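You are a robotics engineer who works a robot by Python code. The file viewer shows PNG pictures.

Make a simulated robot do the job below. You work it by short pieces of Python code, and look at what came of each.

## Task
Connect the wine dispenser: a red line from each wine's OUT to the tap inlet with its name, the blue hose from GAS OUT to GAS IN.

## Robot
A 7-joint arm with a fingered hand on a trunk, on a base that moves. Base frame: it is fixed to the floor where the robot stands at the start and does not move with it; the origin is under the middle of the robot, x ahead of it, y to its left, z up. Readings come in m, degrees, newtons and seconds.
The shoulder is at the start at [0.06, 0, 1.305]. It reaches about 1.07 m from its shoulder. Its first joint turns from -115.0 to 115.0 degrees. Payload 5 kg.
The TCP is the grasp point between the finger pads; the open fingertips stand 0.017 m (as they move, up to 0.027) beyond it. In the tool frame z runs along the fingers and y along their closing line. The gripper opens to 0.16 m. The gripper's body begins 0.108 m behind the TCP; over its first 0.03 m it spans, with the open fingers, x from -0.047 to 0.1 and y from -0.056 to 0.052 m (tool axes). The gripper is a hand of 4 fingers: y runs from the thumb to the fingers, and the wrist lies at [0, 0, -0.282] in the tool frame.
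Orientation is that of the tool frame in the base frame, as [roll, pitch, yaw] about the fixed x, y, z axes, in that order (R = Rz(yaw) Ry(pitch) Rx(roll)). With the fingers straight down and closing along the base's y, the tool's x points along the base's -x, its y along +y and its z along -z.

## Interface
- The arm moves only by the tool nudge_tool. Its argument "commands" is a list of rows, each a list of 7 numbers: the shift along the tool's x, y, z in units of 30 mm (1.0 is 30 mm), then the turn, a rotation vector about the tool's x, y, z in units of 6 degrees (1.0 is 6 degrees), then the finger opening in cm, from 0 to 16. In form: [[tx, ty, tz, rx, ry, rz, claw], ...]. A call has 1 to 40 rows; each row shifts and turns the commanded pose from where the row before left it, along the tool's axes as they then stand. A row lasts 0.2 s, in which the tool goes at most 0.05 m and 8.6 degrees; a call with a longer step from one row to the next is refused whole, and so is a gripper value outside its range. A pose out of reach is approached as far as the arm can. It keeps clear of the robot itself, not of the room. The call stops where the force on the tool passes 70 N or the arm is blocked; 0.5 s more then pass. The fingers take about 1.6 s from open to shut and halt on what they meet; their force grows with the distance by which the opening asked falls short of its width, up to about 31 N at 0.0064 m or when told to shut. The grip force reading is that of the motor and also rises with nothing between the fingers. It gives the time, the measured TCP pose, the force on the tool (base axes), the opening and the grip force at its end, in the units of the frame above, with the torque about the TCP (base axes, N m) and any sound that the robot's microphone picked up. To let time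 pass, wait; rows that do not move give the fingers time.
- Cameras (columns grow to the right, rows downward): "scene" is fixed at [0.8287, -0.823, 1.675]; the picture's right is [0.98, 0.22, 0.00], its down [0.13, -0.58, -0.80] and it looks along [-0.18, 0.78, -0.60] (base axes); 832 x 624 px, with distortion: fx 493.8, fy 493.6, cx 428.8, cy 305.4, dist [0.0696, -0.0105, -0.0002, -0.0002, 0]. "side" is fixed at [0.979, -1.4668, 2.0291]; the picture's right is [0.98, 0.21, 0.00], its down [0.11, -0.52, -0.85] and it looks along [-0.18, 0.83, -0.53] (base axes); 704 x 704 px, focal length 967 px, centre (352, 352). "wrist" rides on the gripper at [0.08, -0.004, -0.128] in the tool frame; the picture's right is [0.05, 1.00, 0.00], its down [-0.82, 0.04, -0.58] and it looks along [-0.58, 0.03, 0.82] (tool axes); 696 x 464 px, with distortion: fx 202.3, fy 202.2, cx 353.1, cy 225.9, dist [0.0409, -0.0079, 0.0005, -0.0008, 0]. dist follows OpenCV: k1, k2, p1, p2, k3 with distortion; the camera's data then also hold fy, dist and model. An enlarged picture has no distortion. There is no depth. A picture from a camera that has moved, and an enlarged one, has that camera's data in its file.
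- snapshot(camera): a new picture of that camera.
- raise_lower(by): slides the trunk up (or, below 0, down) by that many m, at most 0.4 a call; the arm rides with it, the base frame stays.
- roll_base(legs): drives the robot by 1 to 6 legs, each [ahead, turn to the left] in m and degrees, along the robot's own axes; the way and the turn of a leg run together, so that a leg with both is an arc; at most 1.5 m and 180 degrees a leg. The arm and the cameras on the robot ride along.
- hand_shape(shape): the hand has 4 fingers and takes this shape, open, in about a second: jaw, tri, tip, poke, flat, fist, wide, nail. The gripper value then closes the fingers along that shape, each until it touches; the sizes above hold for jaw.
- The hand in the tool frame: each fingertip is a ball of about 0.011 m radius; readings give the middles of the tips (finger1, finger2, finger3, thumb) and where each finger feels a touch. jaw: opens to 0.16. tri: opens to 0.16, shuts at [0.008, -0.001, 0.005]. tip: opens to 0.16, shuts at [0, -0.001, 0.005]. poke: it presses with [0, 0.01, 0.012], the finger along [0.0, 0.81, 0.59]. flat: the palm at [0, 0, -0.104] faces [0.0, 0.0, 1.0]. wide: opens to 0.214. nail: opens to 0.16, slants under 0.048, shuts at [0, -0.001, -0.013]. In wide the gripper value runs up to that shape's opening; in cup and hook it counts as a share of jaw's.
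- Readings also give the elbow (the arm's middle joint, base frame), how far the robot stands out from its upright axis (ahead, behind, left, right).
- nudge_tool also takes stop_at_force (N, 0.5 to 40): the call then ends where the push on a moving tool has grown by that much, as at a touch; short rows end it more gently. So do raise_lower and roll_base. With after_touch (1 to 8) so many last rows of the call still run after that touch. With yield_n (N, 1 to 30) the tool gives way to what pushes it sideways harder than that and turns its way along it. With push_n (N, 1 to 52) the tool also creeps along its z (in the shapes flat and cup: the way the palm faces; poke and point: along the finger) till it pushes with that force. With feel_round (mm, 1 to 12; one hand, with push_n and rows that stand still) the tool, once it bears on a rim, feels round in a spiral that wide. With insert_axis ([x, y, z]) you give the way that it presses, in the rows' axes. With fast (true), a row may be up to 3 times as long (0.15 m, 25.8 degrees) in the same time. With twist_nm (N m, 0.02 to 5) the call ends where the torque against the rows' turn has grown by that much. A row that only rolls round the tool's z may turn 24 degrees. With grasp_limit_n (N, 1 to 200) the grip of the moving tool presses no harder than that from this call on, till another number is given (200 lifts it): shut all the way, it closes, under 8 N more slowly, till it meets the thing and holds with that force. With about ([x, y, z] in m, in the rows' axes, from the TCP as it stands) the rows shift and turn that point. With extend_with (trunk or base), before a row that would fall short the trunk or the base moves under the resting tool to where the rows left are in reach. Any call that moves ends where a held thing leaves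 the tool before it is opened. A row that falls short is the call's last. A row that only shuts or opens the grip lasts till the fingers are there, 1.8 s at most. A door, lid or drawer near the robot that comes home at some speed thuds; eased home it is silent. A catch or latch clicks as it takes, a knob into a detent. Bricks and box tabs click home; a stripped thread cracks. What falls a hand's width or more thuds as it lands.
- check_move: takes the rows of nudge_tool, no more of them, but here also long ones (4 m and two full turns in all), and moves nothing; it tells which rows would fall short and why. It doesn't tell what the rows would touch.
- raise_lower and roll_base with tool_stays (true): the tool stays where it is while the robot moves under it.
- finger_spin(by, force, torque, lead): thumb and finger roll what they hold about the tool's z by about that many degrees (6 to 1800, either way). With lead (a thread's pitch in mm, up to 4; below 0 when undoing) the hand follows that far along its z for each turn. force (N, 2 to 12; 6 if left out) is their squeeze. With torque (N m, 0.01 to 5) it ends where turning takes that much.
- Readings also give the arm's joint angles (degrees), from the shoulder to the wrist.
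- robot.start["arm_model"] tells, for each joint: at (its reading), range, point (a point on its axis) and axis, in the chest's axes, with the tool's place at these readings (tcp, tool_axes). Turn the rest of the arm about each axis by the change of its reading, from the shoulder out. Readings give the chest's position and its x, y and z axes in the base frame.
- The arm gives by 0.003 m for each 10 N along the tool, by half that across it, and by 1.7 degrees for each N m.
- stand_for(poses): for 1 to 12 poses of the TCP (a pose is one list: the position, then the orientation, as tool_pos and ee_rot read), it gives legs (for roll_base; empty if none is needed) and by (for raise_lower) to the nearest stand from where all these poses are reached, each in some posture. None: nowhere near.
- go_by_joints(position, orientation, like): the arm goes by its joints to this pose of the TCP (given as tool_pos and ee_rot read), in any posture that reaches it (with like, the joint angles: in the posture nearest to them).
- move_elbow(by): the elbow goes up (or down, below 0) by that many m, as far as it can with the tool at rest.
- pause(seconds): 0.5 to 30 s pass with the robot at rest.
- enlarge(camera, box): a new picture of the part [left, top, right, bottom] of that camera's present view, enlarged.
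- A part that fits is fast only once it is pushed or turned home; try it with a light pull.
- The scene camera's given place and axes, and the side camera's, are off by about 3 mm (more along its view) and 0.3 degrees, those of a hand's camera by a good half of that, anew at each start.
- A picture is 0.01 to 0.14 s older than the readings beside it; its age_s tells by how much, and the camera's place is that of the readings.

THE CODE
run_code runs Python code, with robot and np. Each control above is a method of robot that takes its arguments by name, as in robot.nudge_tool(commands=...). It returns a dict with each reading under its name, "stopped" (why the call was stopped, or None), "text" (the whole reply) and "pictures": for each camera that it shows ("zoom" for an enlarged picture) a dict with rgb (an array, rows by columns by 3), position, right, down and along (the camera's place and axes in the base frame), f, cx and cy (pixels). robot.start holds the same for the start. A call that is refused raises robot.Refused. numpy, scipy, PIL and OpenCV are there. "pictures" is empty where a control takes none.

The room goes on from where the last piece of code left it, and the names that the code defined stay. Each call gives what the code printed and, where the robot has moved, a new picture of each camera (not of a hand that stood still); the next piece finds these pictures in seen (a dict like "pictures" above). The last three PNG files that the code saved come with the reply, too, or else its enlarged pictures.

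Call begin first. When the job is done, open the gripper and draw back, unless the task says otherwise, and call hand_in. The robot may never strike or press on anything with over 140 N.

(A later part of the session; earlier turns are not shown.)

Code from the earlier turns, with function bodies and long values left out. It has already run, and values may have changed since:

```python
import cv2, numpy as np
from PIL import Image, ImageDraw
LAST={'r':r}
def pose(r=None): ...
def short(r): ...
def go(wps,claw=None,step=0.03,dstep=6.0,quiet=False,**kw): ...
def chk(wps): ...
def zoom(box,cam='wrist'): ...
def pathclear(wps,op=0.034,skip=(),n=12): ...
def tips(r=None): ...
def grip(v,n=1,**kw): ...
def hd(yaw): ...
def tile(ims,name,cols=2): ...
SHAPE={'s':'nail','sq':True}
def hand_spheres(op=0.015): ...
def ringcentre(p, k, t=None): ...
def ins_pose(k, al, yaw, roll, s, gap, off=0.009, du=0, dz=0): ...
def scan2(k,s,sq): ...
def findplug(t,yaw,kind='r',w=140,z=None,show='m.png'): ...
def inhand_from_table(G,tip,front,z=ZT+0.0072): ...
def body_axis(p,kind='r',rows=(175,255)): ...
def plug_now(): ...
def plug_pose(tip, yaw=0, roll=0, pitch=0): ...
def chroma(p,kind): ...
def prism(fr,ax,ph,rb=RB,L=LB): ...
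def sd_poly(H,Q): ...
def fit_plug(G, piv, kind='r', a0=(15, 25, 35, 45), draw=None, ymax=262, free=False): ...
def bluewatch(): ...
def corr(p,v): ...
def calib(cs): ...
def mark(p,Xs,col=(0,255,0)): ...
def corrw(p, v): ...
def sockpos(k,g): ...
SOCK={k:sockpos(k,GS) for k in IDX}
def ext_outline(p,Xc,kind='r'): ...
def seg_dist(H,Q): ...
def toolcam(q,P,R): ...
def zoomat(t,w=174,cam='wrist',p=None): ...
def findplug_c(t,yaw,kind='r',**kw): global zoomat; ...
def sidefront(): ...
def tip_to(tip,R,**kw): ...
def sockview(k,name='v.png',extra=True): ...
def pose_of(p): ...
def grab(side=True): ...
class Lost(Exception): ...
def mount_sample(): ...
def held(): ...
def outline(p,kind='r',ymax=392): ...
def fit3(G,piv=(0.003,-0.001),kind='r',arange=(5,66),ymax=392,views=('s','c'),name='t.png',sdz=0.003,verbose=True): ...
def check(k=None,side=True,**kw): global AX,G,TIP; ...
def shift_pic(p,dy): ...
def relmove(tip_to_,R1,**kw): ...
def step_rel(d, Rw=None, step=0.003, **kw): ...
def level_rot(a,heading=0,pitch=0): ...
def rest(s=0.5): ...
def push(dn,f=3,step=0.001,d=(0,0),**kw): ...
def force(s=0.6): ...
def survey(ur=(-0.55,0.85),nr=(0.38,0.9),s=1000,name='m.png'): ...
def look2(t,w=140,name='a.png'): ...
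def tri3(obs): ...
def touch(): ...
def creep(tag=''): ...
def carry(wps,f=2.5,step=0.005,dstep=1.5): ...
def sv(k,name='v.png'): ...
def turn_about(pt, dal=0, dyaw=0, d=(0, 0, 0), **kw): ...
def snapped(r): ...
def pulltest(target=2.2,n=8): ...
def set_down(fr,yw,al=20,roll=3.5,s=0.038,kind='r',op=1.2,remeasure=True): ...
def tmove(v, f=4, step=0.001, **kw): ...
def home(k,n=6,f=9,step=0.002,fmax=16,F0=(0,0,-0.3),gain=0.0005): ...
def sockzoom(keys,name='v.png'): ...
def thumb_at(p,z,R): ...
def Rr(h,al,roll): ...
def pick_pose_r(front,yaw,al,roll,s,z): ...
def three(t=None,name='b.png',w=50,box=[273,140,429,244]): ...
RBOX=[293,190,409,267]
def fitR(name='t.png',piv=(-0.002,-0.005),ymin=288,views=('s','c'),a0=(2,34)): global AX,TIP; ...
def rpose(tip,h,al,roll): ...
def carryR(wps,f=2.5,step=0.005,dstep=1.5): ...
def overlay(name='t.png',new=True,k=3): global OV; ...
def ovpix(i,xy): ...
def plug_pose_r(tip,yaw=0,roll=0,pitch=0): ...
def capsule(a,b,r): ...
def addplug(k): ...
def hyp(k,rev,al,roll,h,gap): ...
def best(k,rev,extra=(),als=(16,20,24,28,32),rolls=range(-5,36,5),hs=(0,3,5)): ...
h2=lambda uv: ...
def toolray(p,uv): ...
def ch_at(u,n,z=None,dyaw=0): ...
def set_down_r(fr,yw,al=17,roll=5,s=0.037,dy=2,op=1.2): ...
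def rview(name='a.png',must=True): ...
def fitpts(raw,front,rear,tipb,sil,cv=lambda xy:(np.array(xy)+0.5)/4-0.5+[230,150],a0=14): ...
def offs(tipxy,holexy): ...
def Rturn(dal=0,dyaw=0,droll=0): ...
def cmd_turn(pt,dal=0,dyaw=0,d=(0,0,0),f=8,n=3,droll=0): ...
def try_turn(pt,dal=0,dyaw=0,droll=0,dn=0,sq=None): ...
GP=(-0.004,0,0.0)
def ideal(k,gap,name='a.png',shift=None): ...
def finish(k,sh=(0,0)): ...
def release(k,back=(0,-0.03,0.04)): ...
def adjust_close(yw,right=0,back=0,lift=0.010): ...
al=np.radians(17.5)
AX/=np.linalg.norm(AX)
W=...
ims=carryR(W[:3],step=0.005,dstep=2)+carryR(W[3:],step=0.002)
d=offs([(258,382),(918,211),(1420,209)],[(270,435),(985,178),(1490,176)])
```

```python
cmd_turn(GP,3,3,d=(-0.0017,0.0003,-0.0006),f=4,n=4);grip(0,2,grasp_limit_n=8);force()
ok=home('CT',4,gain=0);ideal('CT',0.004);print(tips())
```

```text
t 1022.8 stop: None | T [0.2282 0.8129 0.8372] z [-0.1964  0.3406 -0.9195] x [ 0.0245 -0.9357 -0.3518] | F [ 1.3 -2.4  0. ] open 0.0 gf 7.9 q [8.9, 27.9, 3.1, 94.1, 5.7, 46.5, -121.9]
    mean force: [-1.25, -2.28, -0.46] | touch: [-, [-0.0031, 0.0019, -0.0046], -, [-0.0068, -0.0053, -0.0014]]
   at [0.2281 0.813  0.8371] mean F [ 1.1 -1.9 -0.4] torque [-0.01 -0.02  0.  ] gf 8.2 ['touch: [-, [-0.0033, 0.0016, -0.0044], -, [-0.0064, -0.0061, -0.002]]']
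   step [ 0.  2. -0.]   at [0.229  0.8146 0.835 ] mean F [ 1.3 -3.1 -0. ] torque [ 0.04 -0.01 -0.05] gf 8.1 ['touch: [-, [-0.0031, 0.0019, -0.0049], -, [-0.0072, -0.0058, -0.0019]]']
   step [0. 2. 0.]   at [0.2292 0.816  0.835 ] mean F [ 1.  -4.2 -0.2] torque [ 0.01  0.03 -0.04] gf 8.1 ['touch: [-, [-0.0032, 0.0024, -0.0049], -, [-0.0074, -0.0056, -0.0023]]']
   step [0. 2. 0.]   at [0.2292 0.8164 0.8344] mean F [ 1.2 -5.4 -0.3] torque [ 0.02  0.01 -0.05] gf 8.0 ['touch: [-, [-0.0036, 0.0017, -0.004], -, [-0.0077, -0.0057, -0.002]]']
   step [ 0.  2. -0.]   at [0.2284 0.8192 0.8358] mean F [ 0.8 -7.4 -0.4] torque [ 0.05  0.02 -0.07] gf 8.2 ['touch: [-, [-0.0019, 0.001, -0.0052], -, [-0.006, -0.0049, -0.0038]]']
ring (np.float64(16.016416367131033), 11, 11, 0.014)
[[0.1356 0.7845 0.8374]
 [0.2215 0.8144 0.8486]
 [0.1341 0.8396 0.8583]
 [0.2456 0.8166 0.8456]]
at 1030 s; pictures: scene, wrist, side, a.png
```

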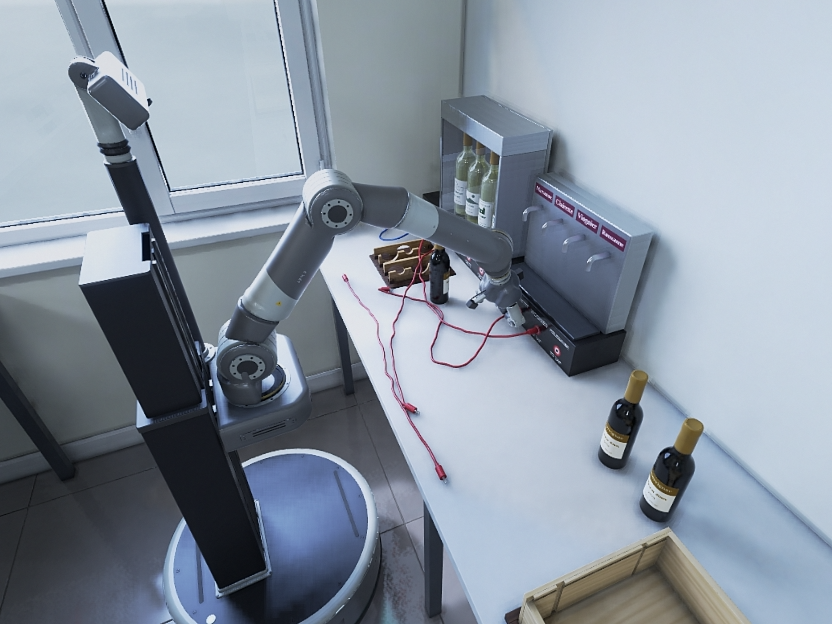

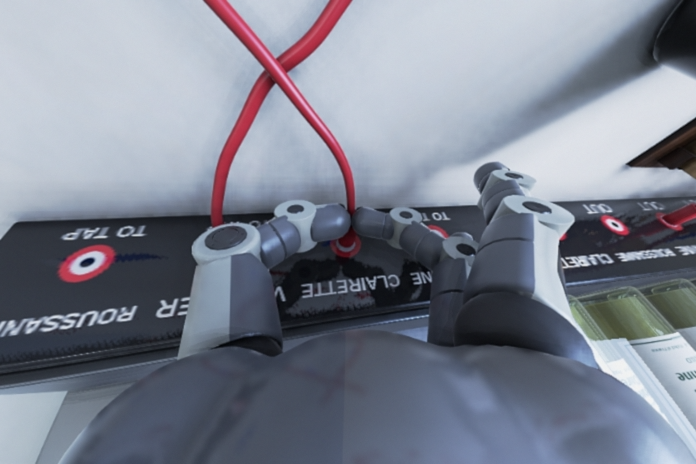

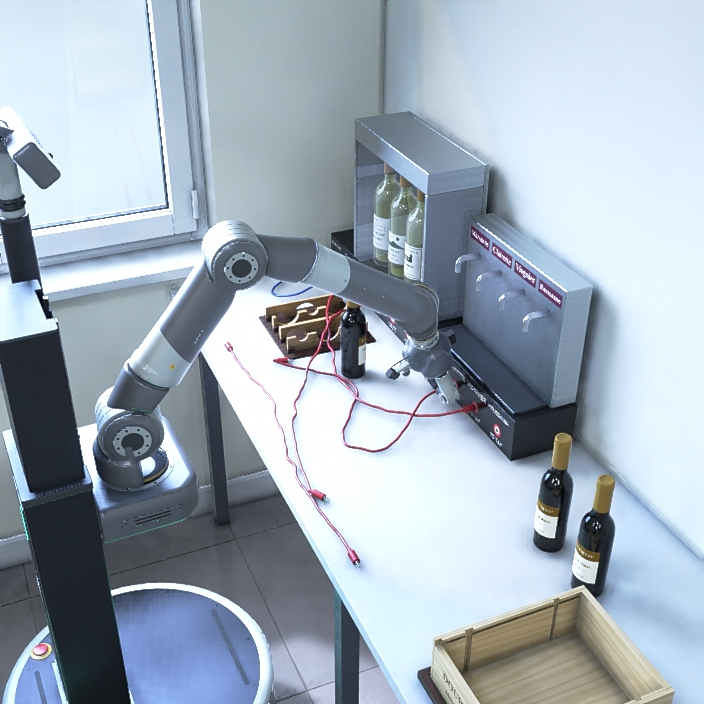

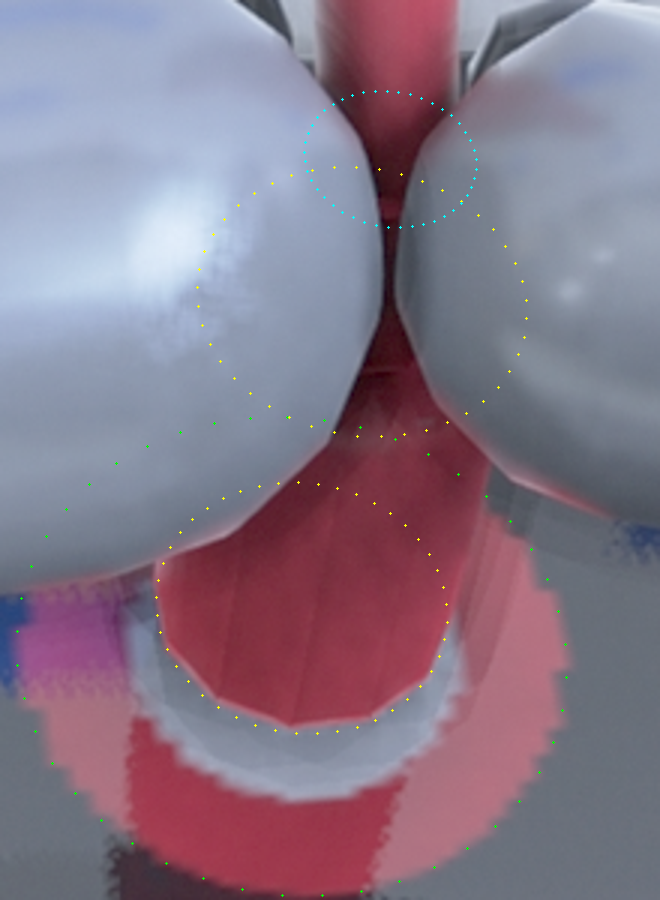

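```python
ok=home('CT',5,gain=0);ideal('CT',0.0)
if ok: finish('CT')
```

```text
step [ 0.  2. -0.]   at [0.2284 0.8204 0.835 ] mean F [ 0.9 -8.9 -0.9] torque [-0.    0.05 -0.03] gf 8.0 ['touch: [-, [-0.0029, 0.002, -0.0051], -, [-0.0048, -0.0068, -0.003]]']
   step [ 0.  2. -0.]   at [0.2287 0.8231 0.8351] mean F [ 0.8 -8.9 -1.3] torque [ 0.01 -0.01 -0.09] gf 8.3 ['touch: [-, [-0.0029, 0.0019, -0.0043], -, [-0.0048, -0.0064, -0.0034]]']
   step [ 0.  2. -0.]   at [0.2284 0.8245 0.8361] mean F [  1.4 -11.1  -1.1] torque [-0.   -0.02 -0.07] gf 8.0 ['touch: [-, [-0.0029, 0.002, -0.004], -, [-0.0058, -0.0073, -0.0015]]']
SNAP
ring (np.float64(14.603869750970738), 10, 13, 0.0135)
   at [0.2284 0.8245 0.8362] mean F [  0.6 -11.9  -0.9] torque [-0.02 -0.01 -0.09] gf 8.9 ['touch: [-, [-0.0033, 0.0016, -0.0044], -, [-0.006, -0.0073, -0.0016]]']
   at [0.2301 0.8235 0.8377] mean F [-1.1  1.5 -0.6] torque [-0.01 -0.01 -0.05] gf 8.3 ['touch: [-, [-0.0046, 0.0025, -0.0033], -, [-0.0056, -0.006, -0.0019]]']
   at [0.2303 0.823  0.8346] mean F [ 0.5  2.6 -0. ] torque [-0.02  0.   -0.01] gf 8.0 ['touch: [-, [-0.0045, 0.0022, -0.0027], -, [-0.0069, -0.0058, -0.0016]]']
   at [0.2303 0.823  0.8346] mean F [ 0.9  2.7 -0.1] torque [-0.02  0.02 -0.03] gf 7.6 ['touch: [-, [-0.0043, 0.0024, -0.0028], -, [-0.0068, -0.0064, -0.0021]]']
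   at [0.2305 0.8231 0.835 ] mean F [-0.1 -2.9 -0.9] torque [-0.01  0.03 -0.02] gf 8.0 ['touch: [-, [-0.0051, 0.0009, -0.0029], -, [-0.0069, -0.0056, -0.0026]]']
0 [(11.1, 'panel', 'f3'), (18.1, 'plugVT', 'thumb'), (19.5, 'tower', 'f3'), (32.3, 'table', 'thumb')] [(11.1, 'panel', 'f3'), (18.1, 'plugVT', 'thumb'), (19.5, 'tower', 'f3'), (32.3, 'table', 'thumb')]
0.01 [(14.5, 'panel', 'f3'), (22.5, 'tower', 'f3'), (23.5, 'plugVT', 'thumb'), (41.5, 'table', 'thumb')] [(11.1, 'panel', 'f3'), (19.1, 'tower', 'f3'), (24.5, 'plugVT', 'thumb'), (42.3, 'table', 'thumb')]
0.02 [(18.0, 'panel', 'f3'), (25.9, 'tower', 'f3'), (29.0, 'plugVT', 'thumb'), (50.7, 'table', 'thumb')] [(11.6, 'panel', 'f3'), (19.1, 'tower', 'f3'), (31.2, 'plugVT', 'thumb'), (52.3, 'table', 'thumb')]
at 1043 s; pictures: scene, wrist, side, a.png, v.png
```

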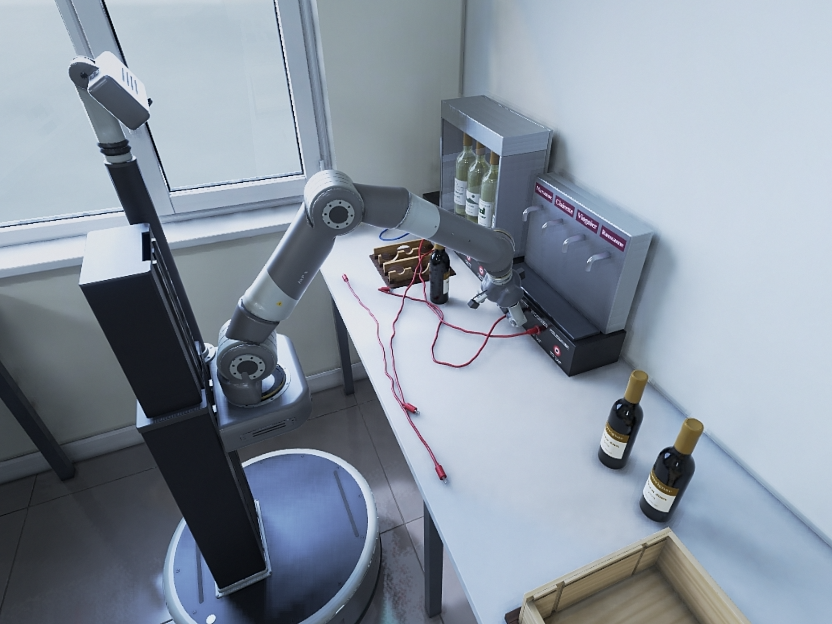

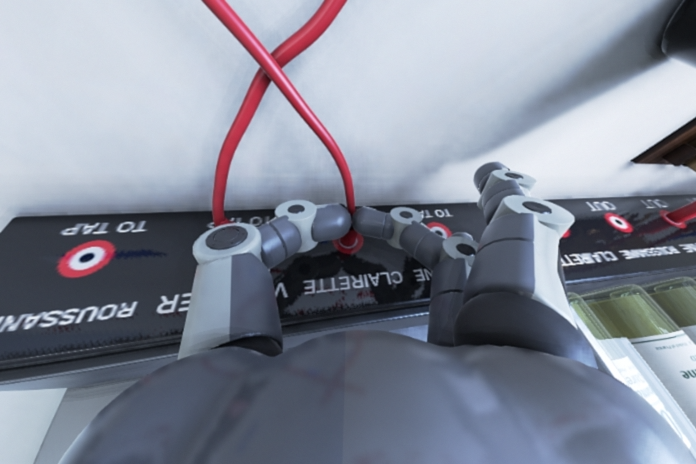

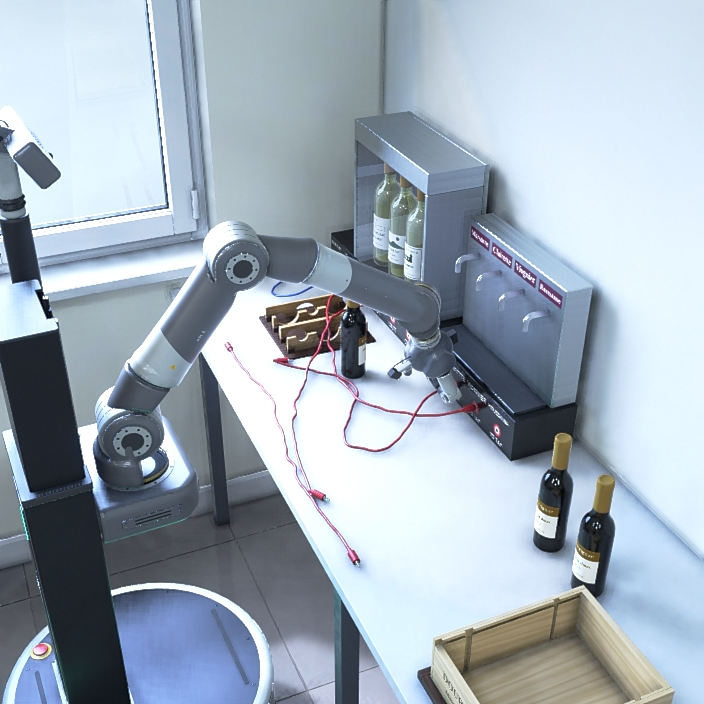

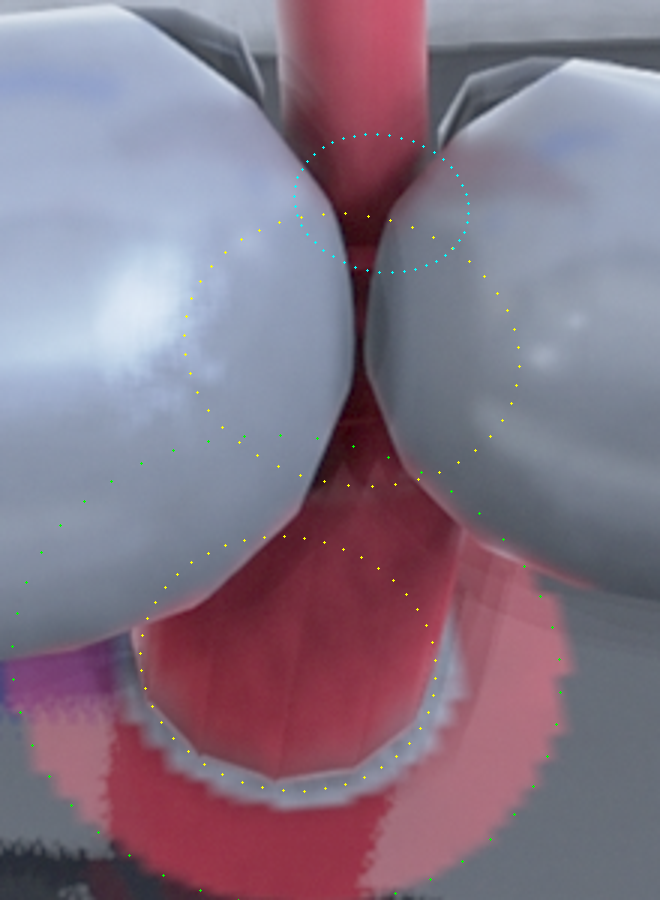

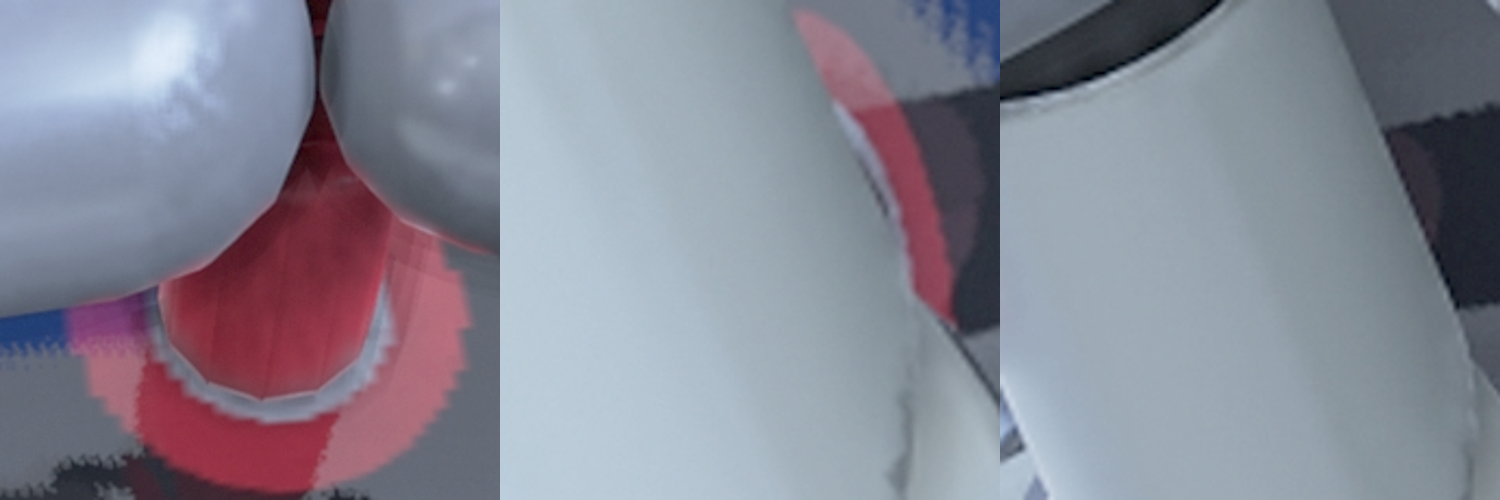

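```python
release('CT')
fr,yw=np.array([0.612,0.455]),-89.
t,R=pick_pose_r(fr,yw,18,5,-0.005,0.875)
W=[(np.array([0.30,0.70,0.94]),Rr(-10,15,5)),(np.array([0.50,0.55,0.94]),Rr(-60,15,5)),(t,R)]
pathclear(W,0.012);chk(W)
go(W,claw=1.2,step=0.02,dstep=4);rest()
o=findplug_c(fr-hd(yw)[:2]*0.013,yw,'r',w=116);print(o)
sockzoom(['MO','CT','VT'])
```

```text
at [0.2292 0.8237 0.836 ] mean F [ 0.4 -8.8  0. ] torque [ 0.01  0.02 -0.05] gf 8.1 ['touch: [-, [-0.0039, 0.002, -0.0033], -, [-0.0072, -0.0062, -0.0005]]']
   at [0.2292 0.8236 0.836 ] mean F [-0.2 -3.1 -0.2] torque [ 0.01 -0.01 -0.01] gf 8.1 ['touch: [-, [-0.0045, 0.0019, -0.0024], -, [-0.0076, -0.0065, -0.0006]]']
t 1047.4 stop: None | T [0.2304 0.8246 0.836 ] z [-0.197   0.3402 -0.9195] x [ 0.0261 -0.9357 -0.3518] | F [-0.2 -0.1  0.1] open 0.0103 gf 0.1 q [9.0, 29.5, 3.2, 91.7, 5.0, 47.5, -121.9]
    mean force: [-0.94, -0.61, 0.39]
   at [0.2304 0.8245 0.836 ] mean F [ 0.1 -0.   0.2] torque [0. 0. 0.] gf 0.1 []
   at [0.2322 0.8177 0.8545] mean F [-0.2  0.3  0.2] torque [ 0.01  0.01 -0.02] gf 0.0 []
clear [(47.7, 'bottle', 'f1'), (93.4, 'bottle', 'f1'), (64.4, 'table', 'thumb')]
every row is in reach
fingertips at the last pose, as now bent (base frame): [[0.815, -0.14, 0.88], [0.746, -0.229, 0.877], [0.848, -0.188, 0.898], [0.718, -0.248, 0.877]]
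t 1061.4 stop: None | T [0.6226 0.4612 0.8666] z [ 0.3098  0.0878 -0.9468] x [-0.9505  0.0033 -0.3107] | F [-0.9  0.3 -0.1] open 0.0115 gf 0.1 q [25.5, 4.9, -23.4, 121.1, -22.4, 44.3, -51.1]
plug front [0.6157 0.454 ] yaw -90.4 len 29.3 width 13.9
(array([0.6157, 0.454 ]), np.float64(-90.42841873562351))
at 1062 s; pictures: scene, wrist, side, m.png, v.png
```

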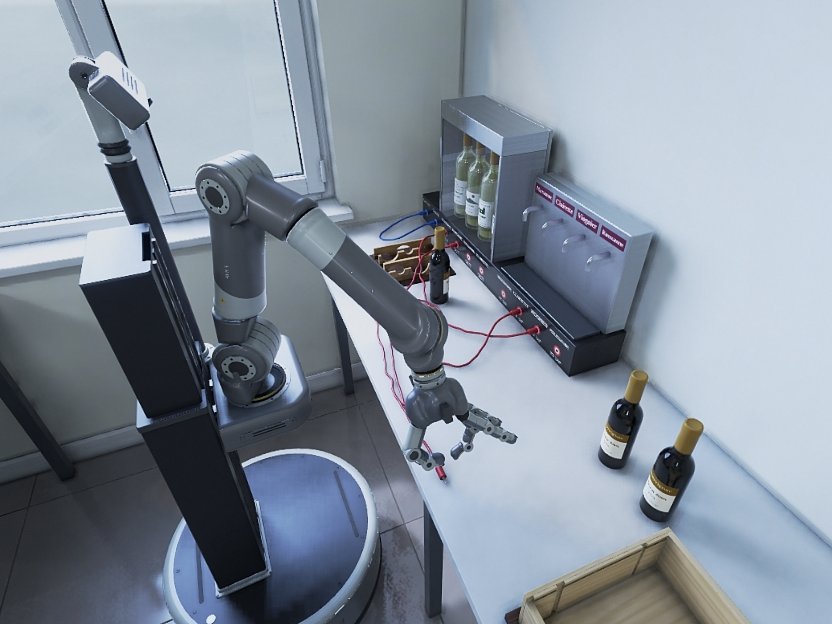

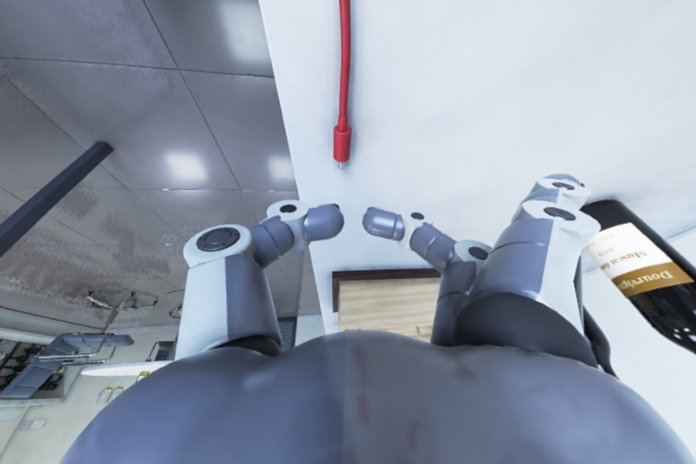

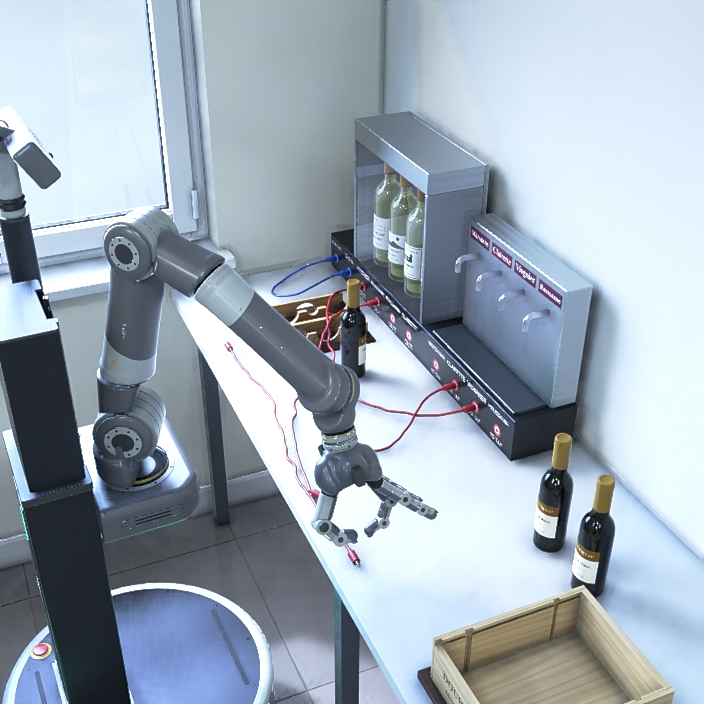

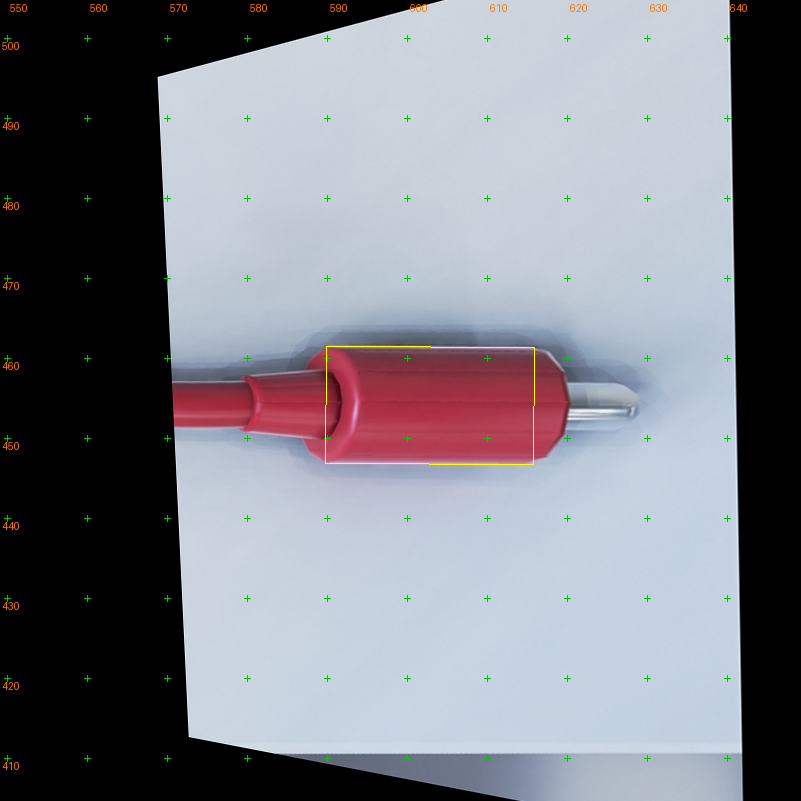

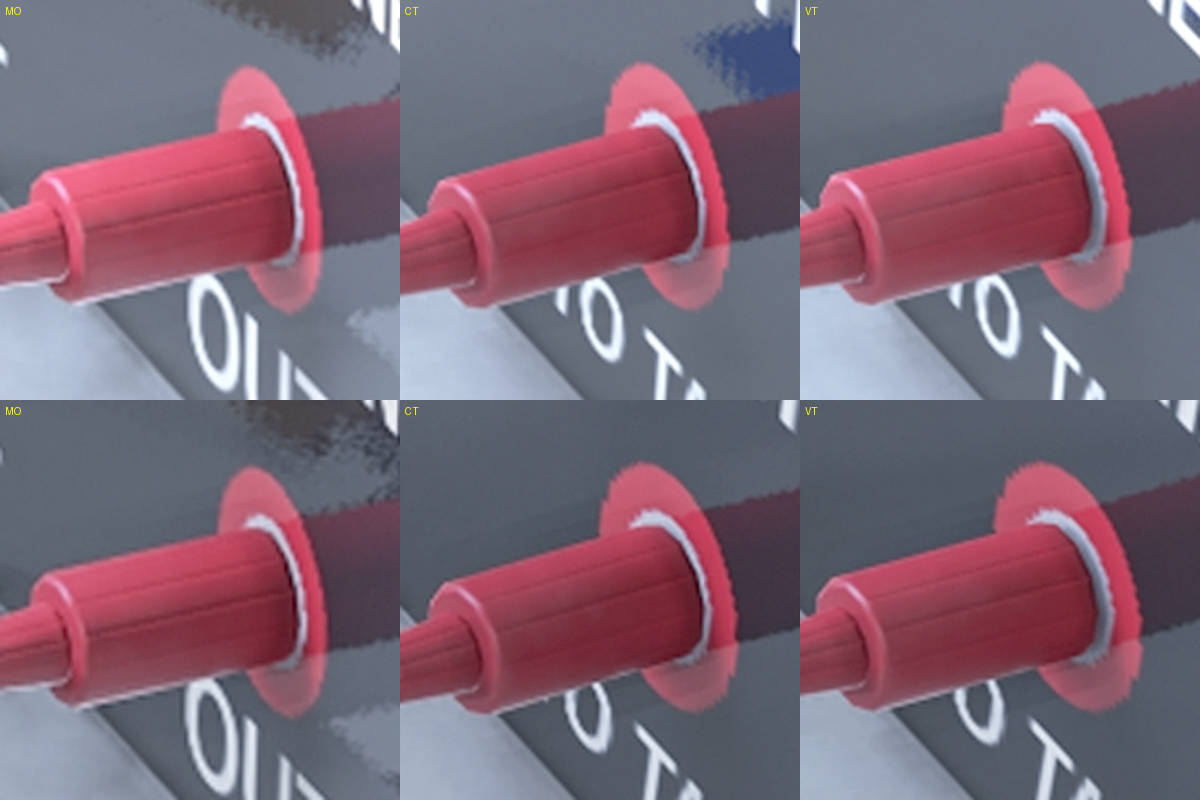

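```python
fr,yw=o
pp=set_down_r(fr,yw,al=19,roll=5,s=0.040,dy=3)
r=tmove([0,0,-0.012],2.2);force();print(tips(),pp(0.814)[0]);three(box=RBOX,name='a.png')
def where_r():
    p=zoom(RBOX);c=chroma(p,'r');m=c>0.16
    rows=[np.nonzero(m[y,280:440])[0]+280 for y in range(120,150,3)]
    x=np.median([(r_.min()+r_.max())/2 for r_ in rows if len(r_)>20])
    yb=np.nonzero(m[:,260:440].sum(1)>30)[0].max()
    print('cable x',x,'front y',yb);return (361-x)/7.7e3,(356-yb)/4.3e3
print(where_r())
```

```text
clear at table [(203.0, 'b2', 'f3'), (266.0, 'crate', 'f3'), (272.9, 'b3', 'f3')]
t 1067.9 stop: None | T [0.5808 0.4569 0.8106] z [ 0.3279  0.0935 -0.9401] x [-0.9437 -0.0132 -0.3305] | F [-0.   0.3  0.8] open 0.0115 gf 0.1 q [22.0, 5.4, -22.3, 130.6, -26.2, 33.1, -37.6]
t 1070.8 stop: stopped in row 12: the force on the tool changed by as much as was asked; the commanded pose now lies on the row's line, as far along as the tool got | T [0.5794 0.4582 0.8026] z [ 0.3279  0.0935 -0.9401] x [-0.9437 -0.0132 -0.3305] | F [-0.2  0.   1.6] open 0.0116 gf 0.0 q [22.0, 6.4, -22.3, 131.2, -25.9, 31.4, -36.7]
    touch: [-, -, -, [0.0077, -0.02, -0.002]] | stopped in row 12: the force on the tool changed by as much as was asked; the commanded pose now lies on the row's line, as far along as the tool got
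   at [0.5794 0.4582 0.803 ] mean F [-0.5 -0.5  1.7] torque [-0.05  0.02  0.02] gf 0.0 ['touch: [-, -, -, [0.0087, -0.0195, -0.0019]]']
[[0.5407 0.5804 0.8165]
 [0.5751 0.4741 0.8154]
 [0.5986 0.5798 0.8352]
 [0.5759 0.4383 0.8154]] [0.5798 0.4571 0.8019]
cable x 337.5 front y 351
(np.float64(0.003051948051948052), np.float64(0.0011627906976744186))
at 1071 s; pictures: scene, wrist, side, a.png
```

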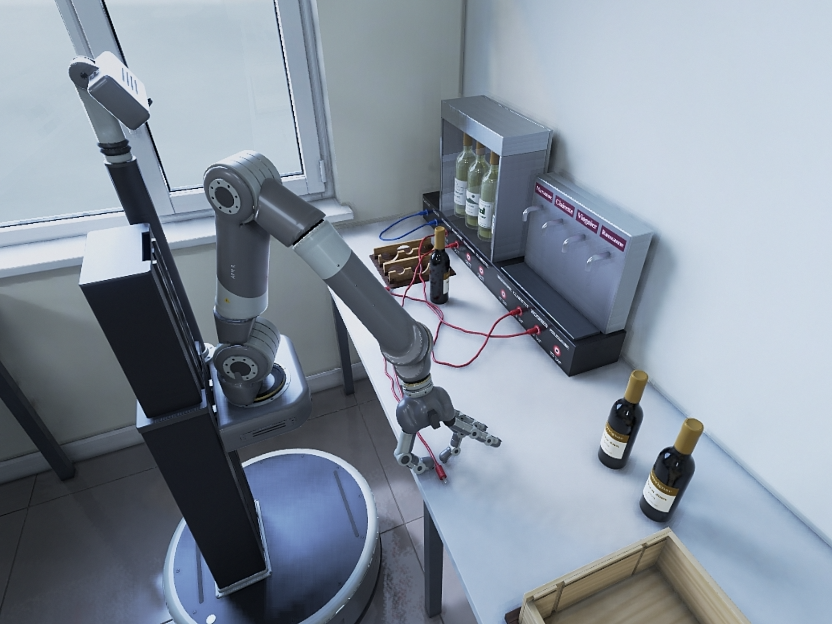

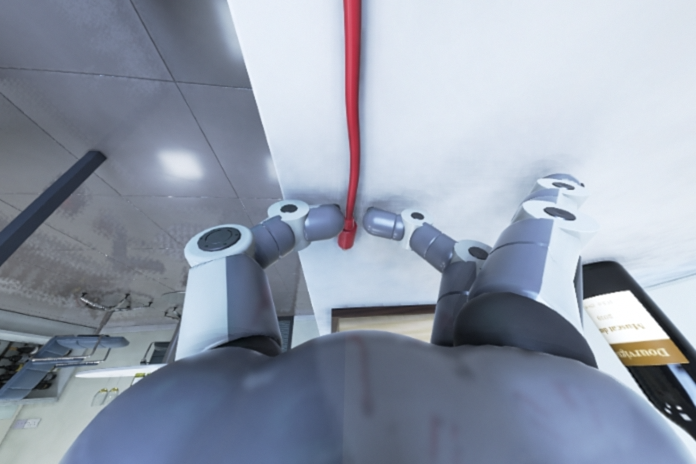

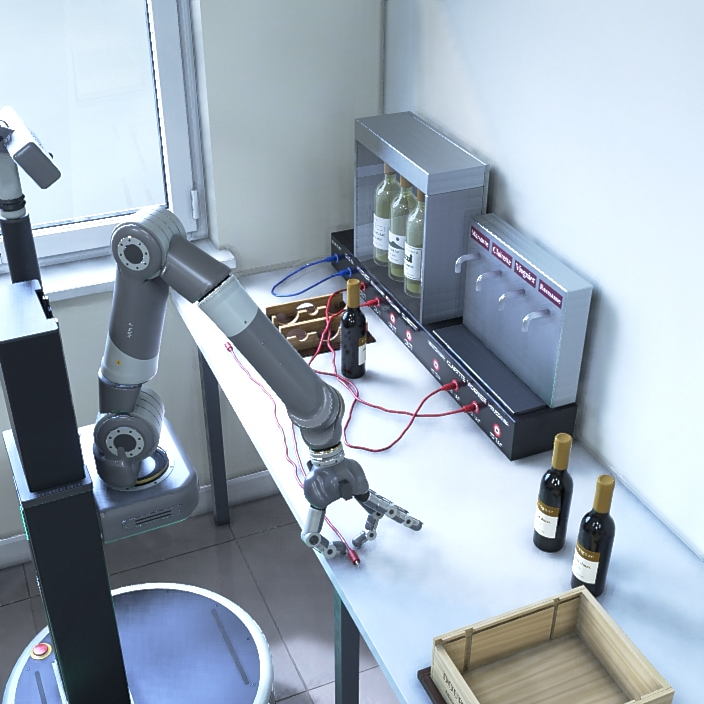

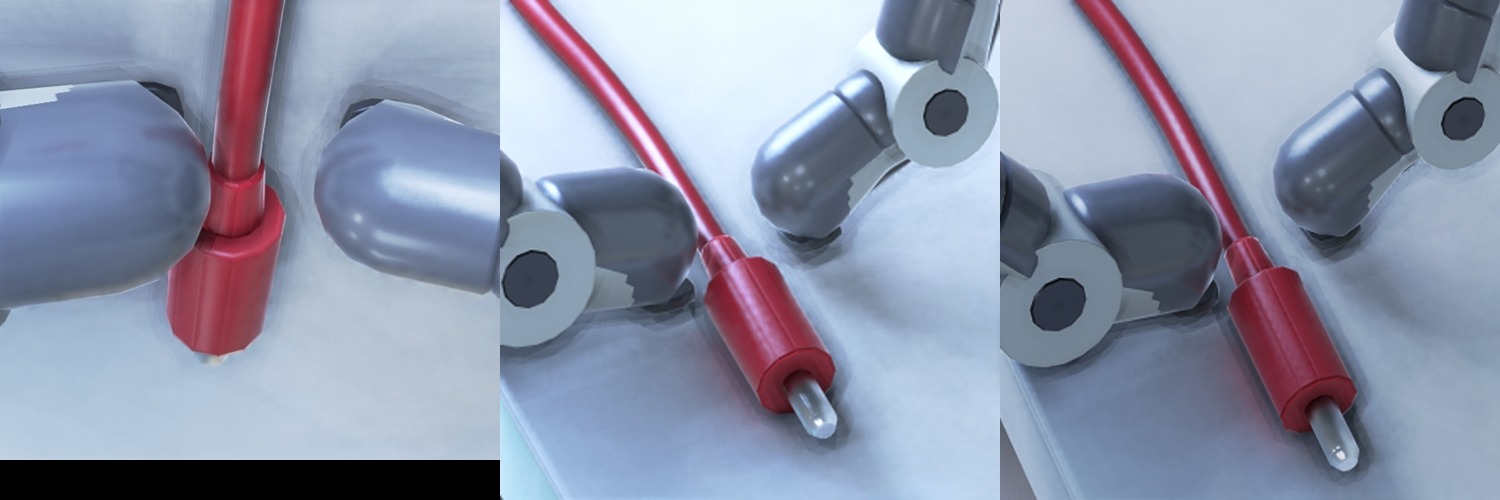

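```python
adjust_close(yw,0.003,0.0);Image.open('a.png').save('b.png')
tmove([-0.001,0,0.012],3,step=0.003);grip(0,2,grasp_limit_n=6)
SHAPE['sq']=True
W=[(np.array([0.572,0.457,0.855]),Rr(-88,36,8)),
   (np.array([0.552,0.47,0.895]),Rr(-85,52,8)),
   (np.array([0.53,0.56,0.895]),Rr(-68,52,8)),
   (np.array([0.495,0.655,0.875]),Rr(-48,44,12))]
pathclear(W,0.0);chk(W)
ims=carryR(W,step=0.006,dstep=2);tile(ims,'a.png',4);short(LAST['r']);survey()
```

```text
t 1074.6 stop: stopped in row 3: the force on the tool changed by as much as was asked; the commanded pose now lies on the row's line, as far along as the tool got | T [0.5804 0.4532 0.8018] z [ 0.3279  0.0935 -0.9401] x [-0.9437 -0.0132 -0.3305] | F [-0.4  0.1  0.9] open 0.0118 gf 0.2 q [22.3, 6.1, -22.4, 131.5, -25.8, 31.2, -37.1]
    touch: [-, -, -, [0.0088, -0.0197, -0.0019]] | stopped in row 3: the force on the tool changed by as much as was asked; the commanded pose now lies on the row's line, as far along as the tool got
   at [0.5804 0.4533 0.802 ] mean F [-0.1 -0.   2. ] torque [-0.03  0.04  0.  ] gf 0.1 ['touch: [-, -, -, [0.0077, -0.0203, -0.0021]]']
   F [-0.6 -0.5  1.8] gf 0.1 idle y 0.124 touch: [-, -, -, [0.0077, -0.0203, -0.0021]]
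t 1076.9 stop: None | T [0.5803 0.4537 0.8019] z [ 0.3261  0.0987 -0.9402] x [-0.9443 -0.0132 -0.3289] | F [-0.4  1.2  1.9] open 0.0005 gf 3.3 q [22.4, 6.0, -22.4, 131.6, -25.4, 30.9, -37.3]
    mean force: [-0.22, 0.19, 1.41] | touch: [[0.0336, 0.1159, 0.0016], [-0.0008, 0.0031, -0.0072], -, [-0.0014, -0.0055, -0.005]]
   at [0.5805 0.4535 0.8028] mean F [-0.2  0.7  1. ] torque [0.17 0.03 0.02] gf 3.1 ['touch: [[0.0328, 0.1157, 0.001], [-0.0006, 0.0025, -0.0071], -, [-0.0042, -0.0038, -0.005]]']
   F [ 1.4 -0.   0.9] gf 3.1 idle y 0.116 touch: [[0.0328, 0.1157, 0.001], [-0.0006, 0.0025, -0.0071], -, [-0.0042, -0.0038, -0.005]]
   at [0.581  0.4538 0.8116] mean F [-0.3  0.  -0.4] torque [ 0.01 -0.02  0.03] gf 3.2 ['touch: [-, [-0.0019, 0.0034, -0.006], -, [-0.004, -0.0033, -0.0051]]']
   F [-0.5 -0.2  0.9] gf 3.2 idle y 0.116 touch: [-, [-0.0019, 0.0034, -0.006], -, [-0.004, -0.0033, -0.0051]]
t 1081.4 stop: None | T [0.578  0.4532 0.824 ] z [ 0.3293  0.0958 -0.9393] x [-0.9431 -0.0148 -0.3322] | F [-0.2  0.3 -0.9] open 0.0004 gf 3.1 q [21.8, 3.5, -22.3, 130.4, -27.2, 35.5, -38.4]
    mean force: [0.03, 0.01, -0.18] | touch: [-, [-0.002, 0.0028, -0.0056], -, [-0.0032, -0.0041, -0.0051]]
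clear [(7.9, 'table', 'f1'), (37.1, 'table', 'f1'), (72.0, 'table', 'f1'), (61.1, 'table', 'f1')]
every row is in reach
fingertips at the last pose, as now bent (base frame): [[0.821, 0.094, 0.884], [0.816, -0.014, 0.886], [0.863, 0.072, 0.922], [0.809, -0.038, 0.882]]
[0.573 0.457 0.855]   F [ 0.9 -0.3 -0.7] gf 3.1 idle y 0.116 touch: [-, [-0.0016, 0.002, -0.0062], -, [-0.0036, -0.0035, -0.0051]]
[0.552 0.473 0.894]   F [ 1.1 -0.3 -0.4] gf 2.8 idle y 0.116 touch: [-, [-0.0014, 0.0021, -0.0061], -, [-0.0042, -0.0042, -0.0053]]
[0.528 0.558 0.897]   F [ 0.5  0.5 -0.2] gf 3.1 idle y 0.116 touch: [-, [-0.002, 0.0028, -0.0054], -, [-0.0043, -0.0044, -0.0045]]
[0.497 0.655 0.874]   F [ 0.3  0.4 -0.1] gf 2.8 idle y 0.116 touch: [-, [-0.0032, 0.0029, -0.0059], -, [-0.0038, -0.0037, -0.0052]]
t 1094.9 stop: None | T [0.4975 0.6546 0.8735] z [ 0.4132  0.5796 -0.7024] x [-0.6279 -0.3773 -0.6807] | F [ 0.3  0.4 -0.1] open 0.0004 gf 2.8 q [14.6, 4.9, -10.2, 131.8, -100.2, 9.9, 31.9]
    touch: [-, [-0.0032, 0.0029, -0.0059], -, [-0.0038, -0.0037, -0.0052]]
at 1095 s; pictures: scene, wrist, side, b.png, a.png, m.png
```

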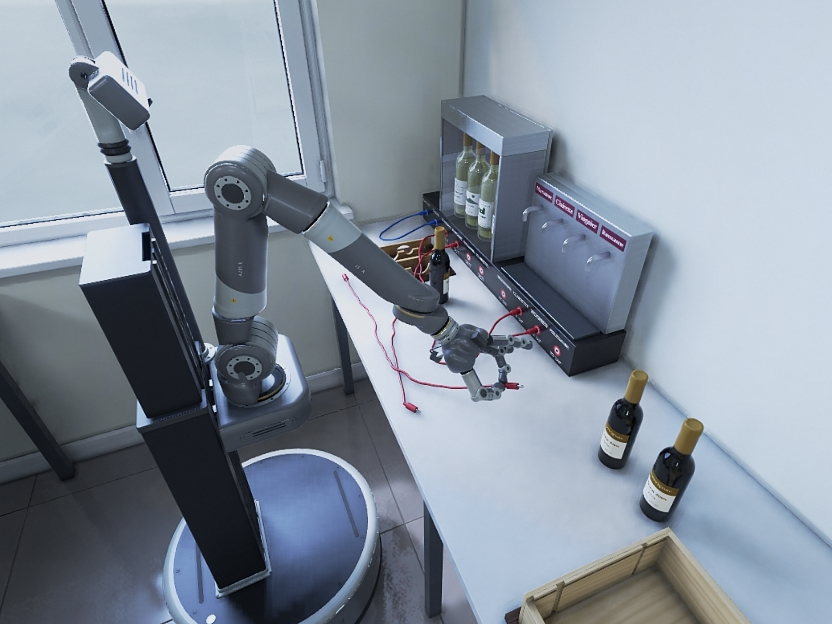

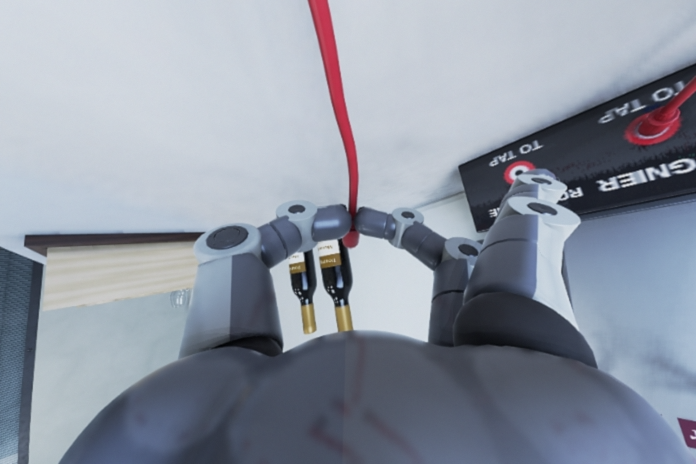

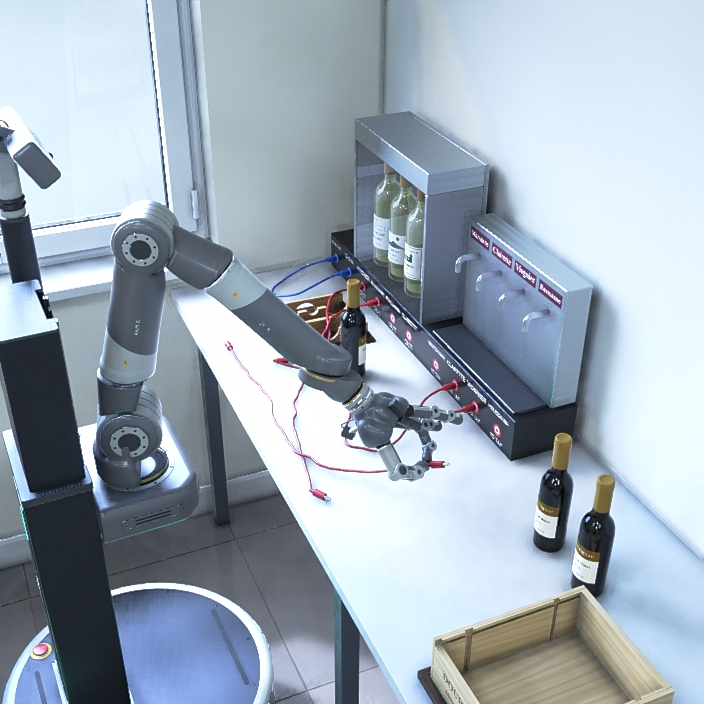

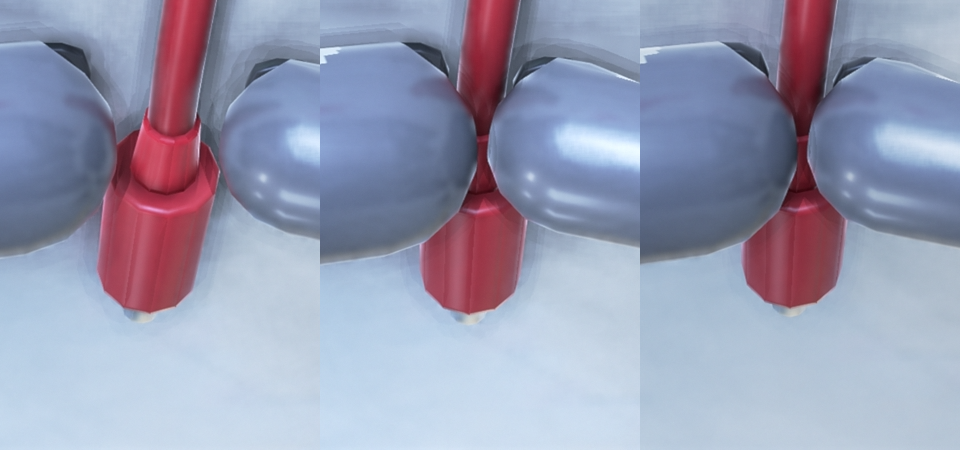

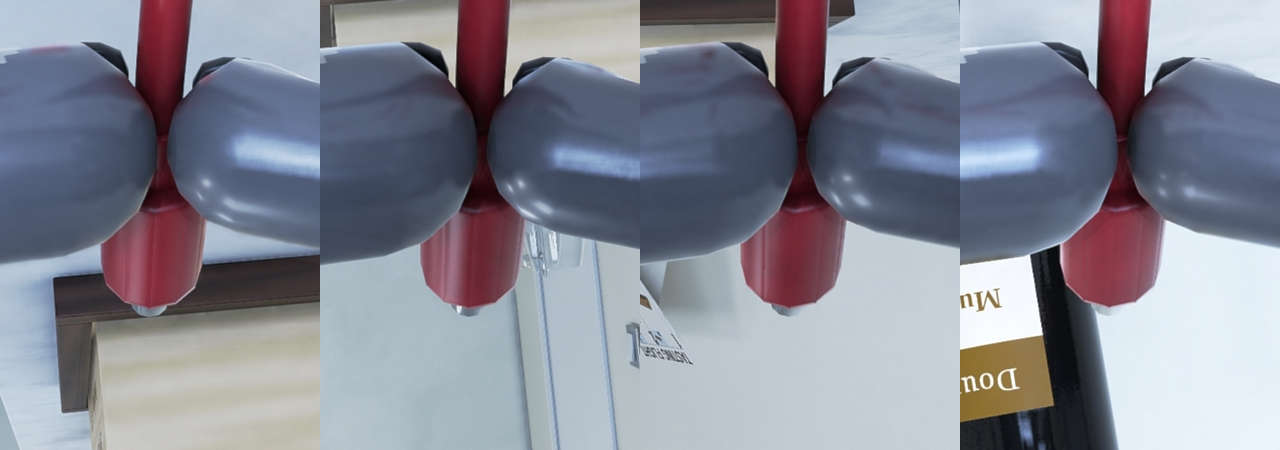

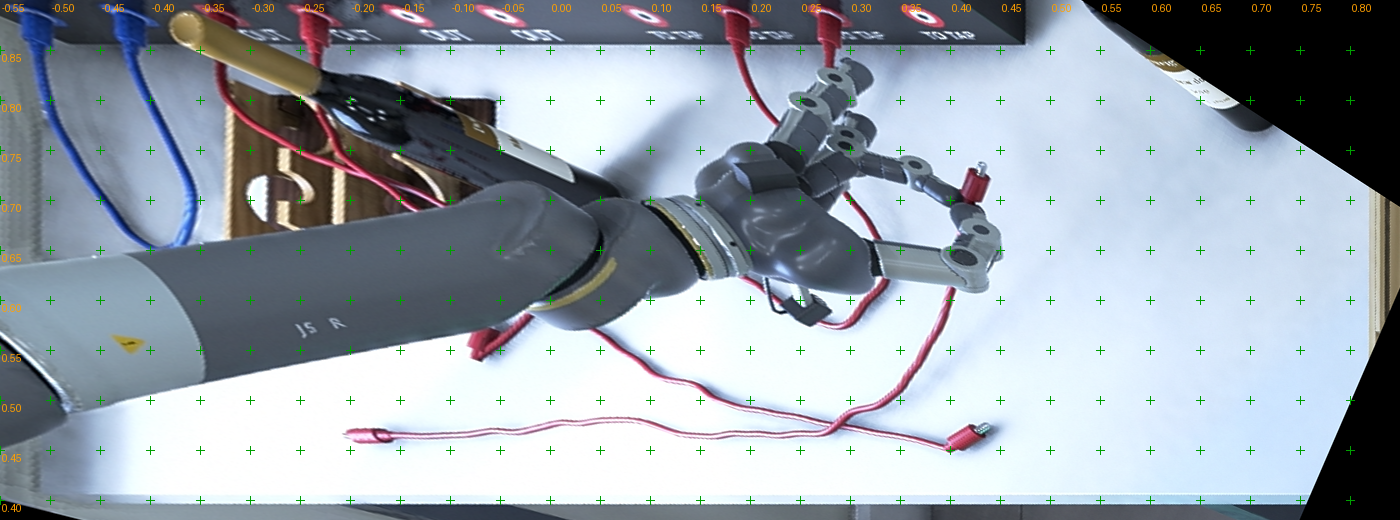

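```python
SHAPE['sq']=0.5
al=np.radians(19.5);AX=np.array([-np.cos(al),0.0,np.sin(al)]);AX/=np.linalg.norm(AX);TIP=np.array([-0.0477,-0.0005,0.0165])
W=[(np.array([0.46,0.715,0.858]),Rr(-28,30,14)),
   (np.array([0.425,0.765,0.845]),Rr(-8,22,17)),
   plug_pose_r(SOCK['RT']+[0,-0.018,0],0.5,18,0),plug_pose_r(SOCK['RT']+[0,-0.007,0],0.5,18,0)]
pathclear(W,0.0);chk(W)
ims=carryR(W[:3],step=0.005,dstep=1.5)+carryR(W[3:],step=0.002);tile(ims,'a.png',4);force();short(LAST['r'])
print(plug_now());overlay()
```

```text
clear [(52.3, 'table', 'thumb'), (38.2, 'table', 'thumb'), (29.8, 'table', 'thumb'), (20.3, 'panel', 'f3')]
every row is in reach
fingertips at the last pose, as now bent (base frame): [[0.801, 0.201, 0.869], [0.884, 0.132, 0.85], [0.853, 0.227, 0.884], [0.897, 0.112, 0.845]]
[0.459 0.715 0.858]   F [ 0.2 -1.   0.4] gf 3.1 idle y 0.116 touch: [-, [-0.003, 0.002, -0.0052], -, [-0.0055, -0.005, -0.0038]]
[0.425 0.764 0.844]   F [-0.9 -0.4  0.9] gf 2.9 idle y 0.116 touch: [-, [-0.006, 0.0036, -0.0027], -, [-0.0074, -0.0044, -0.0014]]
[0.411 0.79  0.838]   F [-0.1 -0.1 -0.9] gf 2.8 idle y 0.116 touch: [-, [-0.0058, 0.0033, -0.0021], -, [-0.0077, -0.0051, -0.0019]]
[0.41  0.801 0.837]   F [0.4 0.2 0.1] gf 3.1 idle y 0.116 touch: [-, [-0.0055, 0.0031, -0.0025], -, [-0.008, -0.0046, -0.0018]]
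   at [0.4105 0.8009 0.837 ] mean F [-0.2  0.2 -0.4] torque [0.01 0.01 0.03] gf 2.9 ['touch: [-, [-0.0051, 0.0031, -0.0023], -, [-0.008, -0.005, -0.0021]]']
t 1107.7 stop: None | T [0.4105 0.8009 0.837 ] z [-0.2944  0.3335 -0.8956] x [-0.0924 -0.9427 -0.3206] | F [ 0.3  0.  -0.4] open 0.0003 gf 2.9 q [59.5, 44.7, 51.4, 84.7, -29.3, 58.8, -115.9]
    mean force: [0.09, 0.27, -0.35] | touch: [-, [-0.0051, 0.0031, -0.0023], -, [-0.008, -0.005, -0.0021]]
(array([0.4105, 0.8513, 0.8374]), array([-0.0112,  0.9999,  0.0033]))
at 1108 s; pictures: scene, wrist, side, a.png, t.png
```

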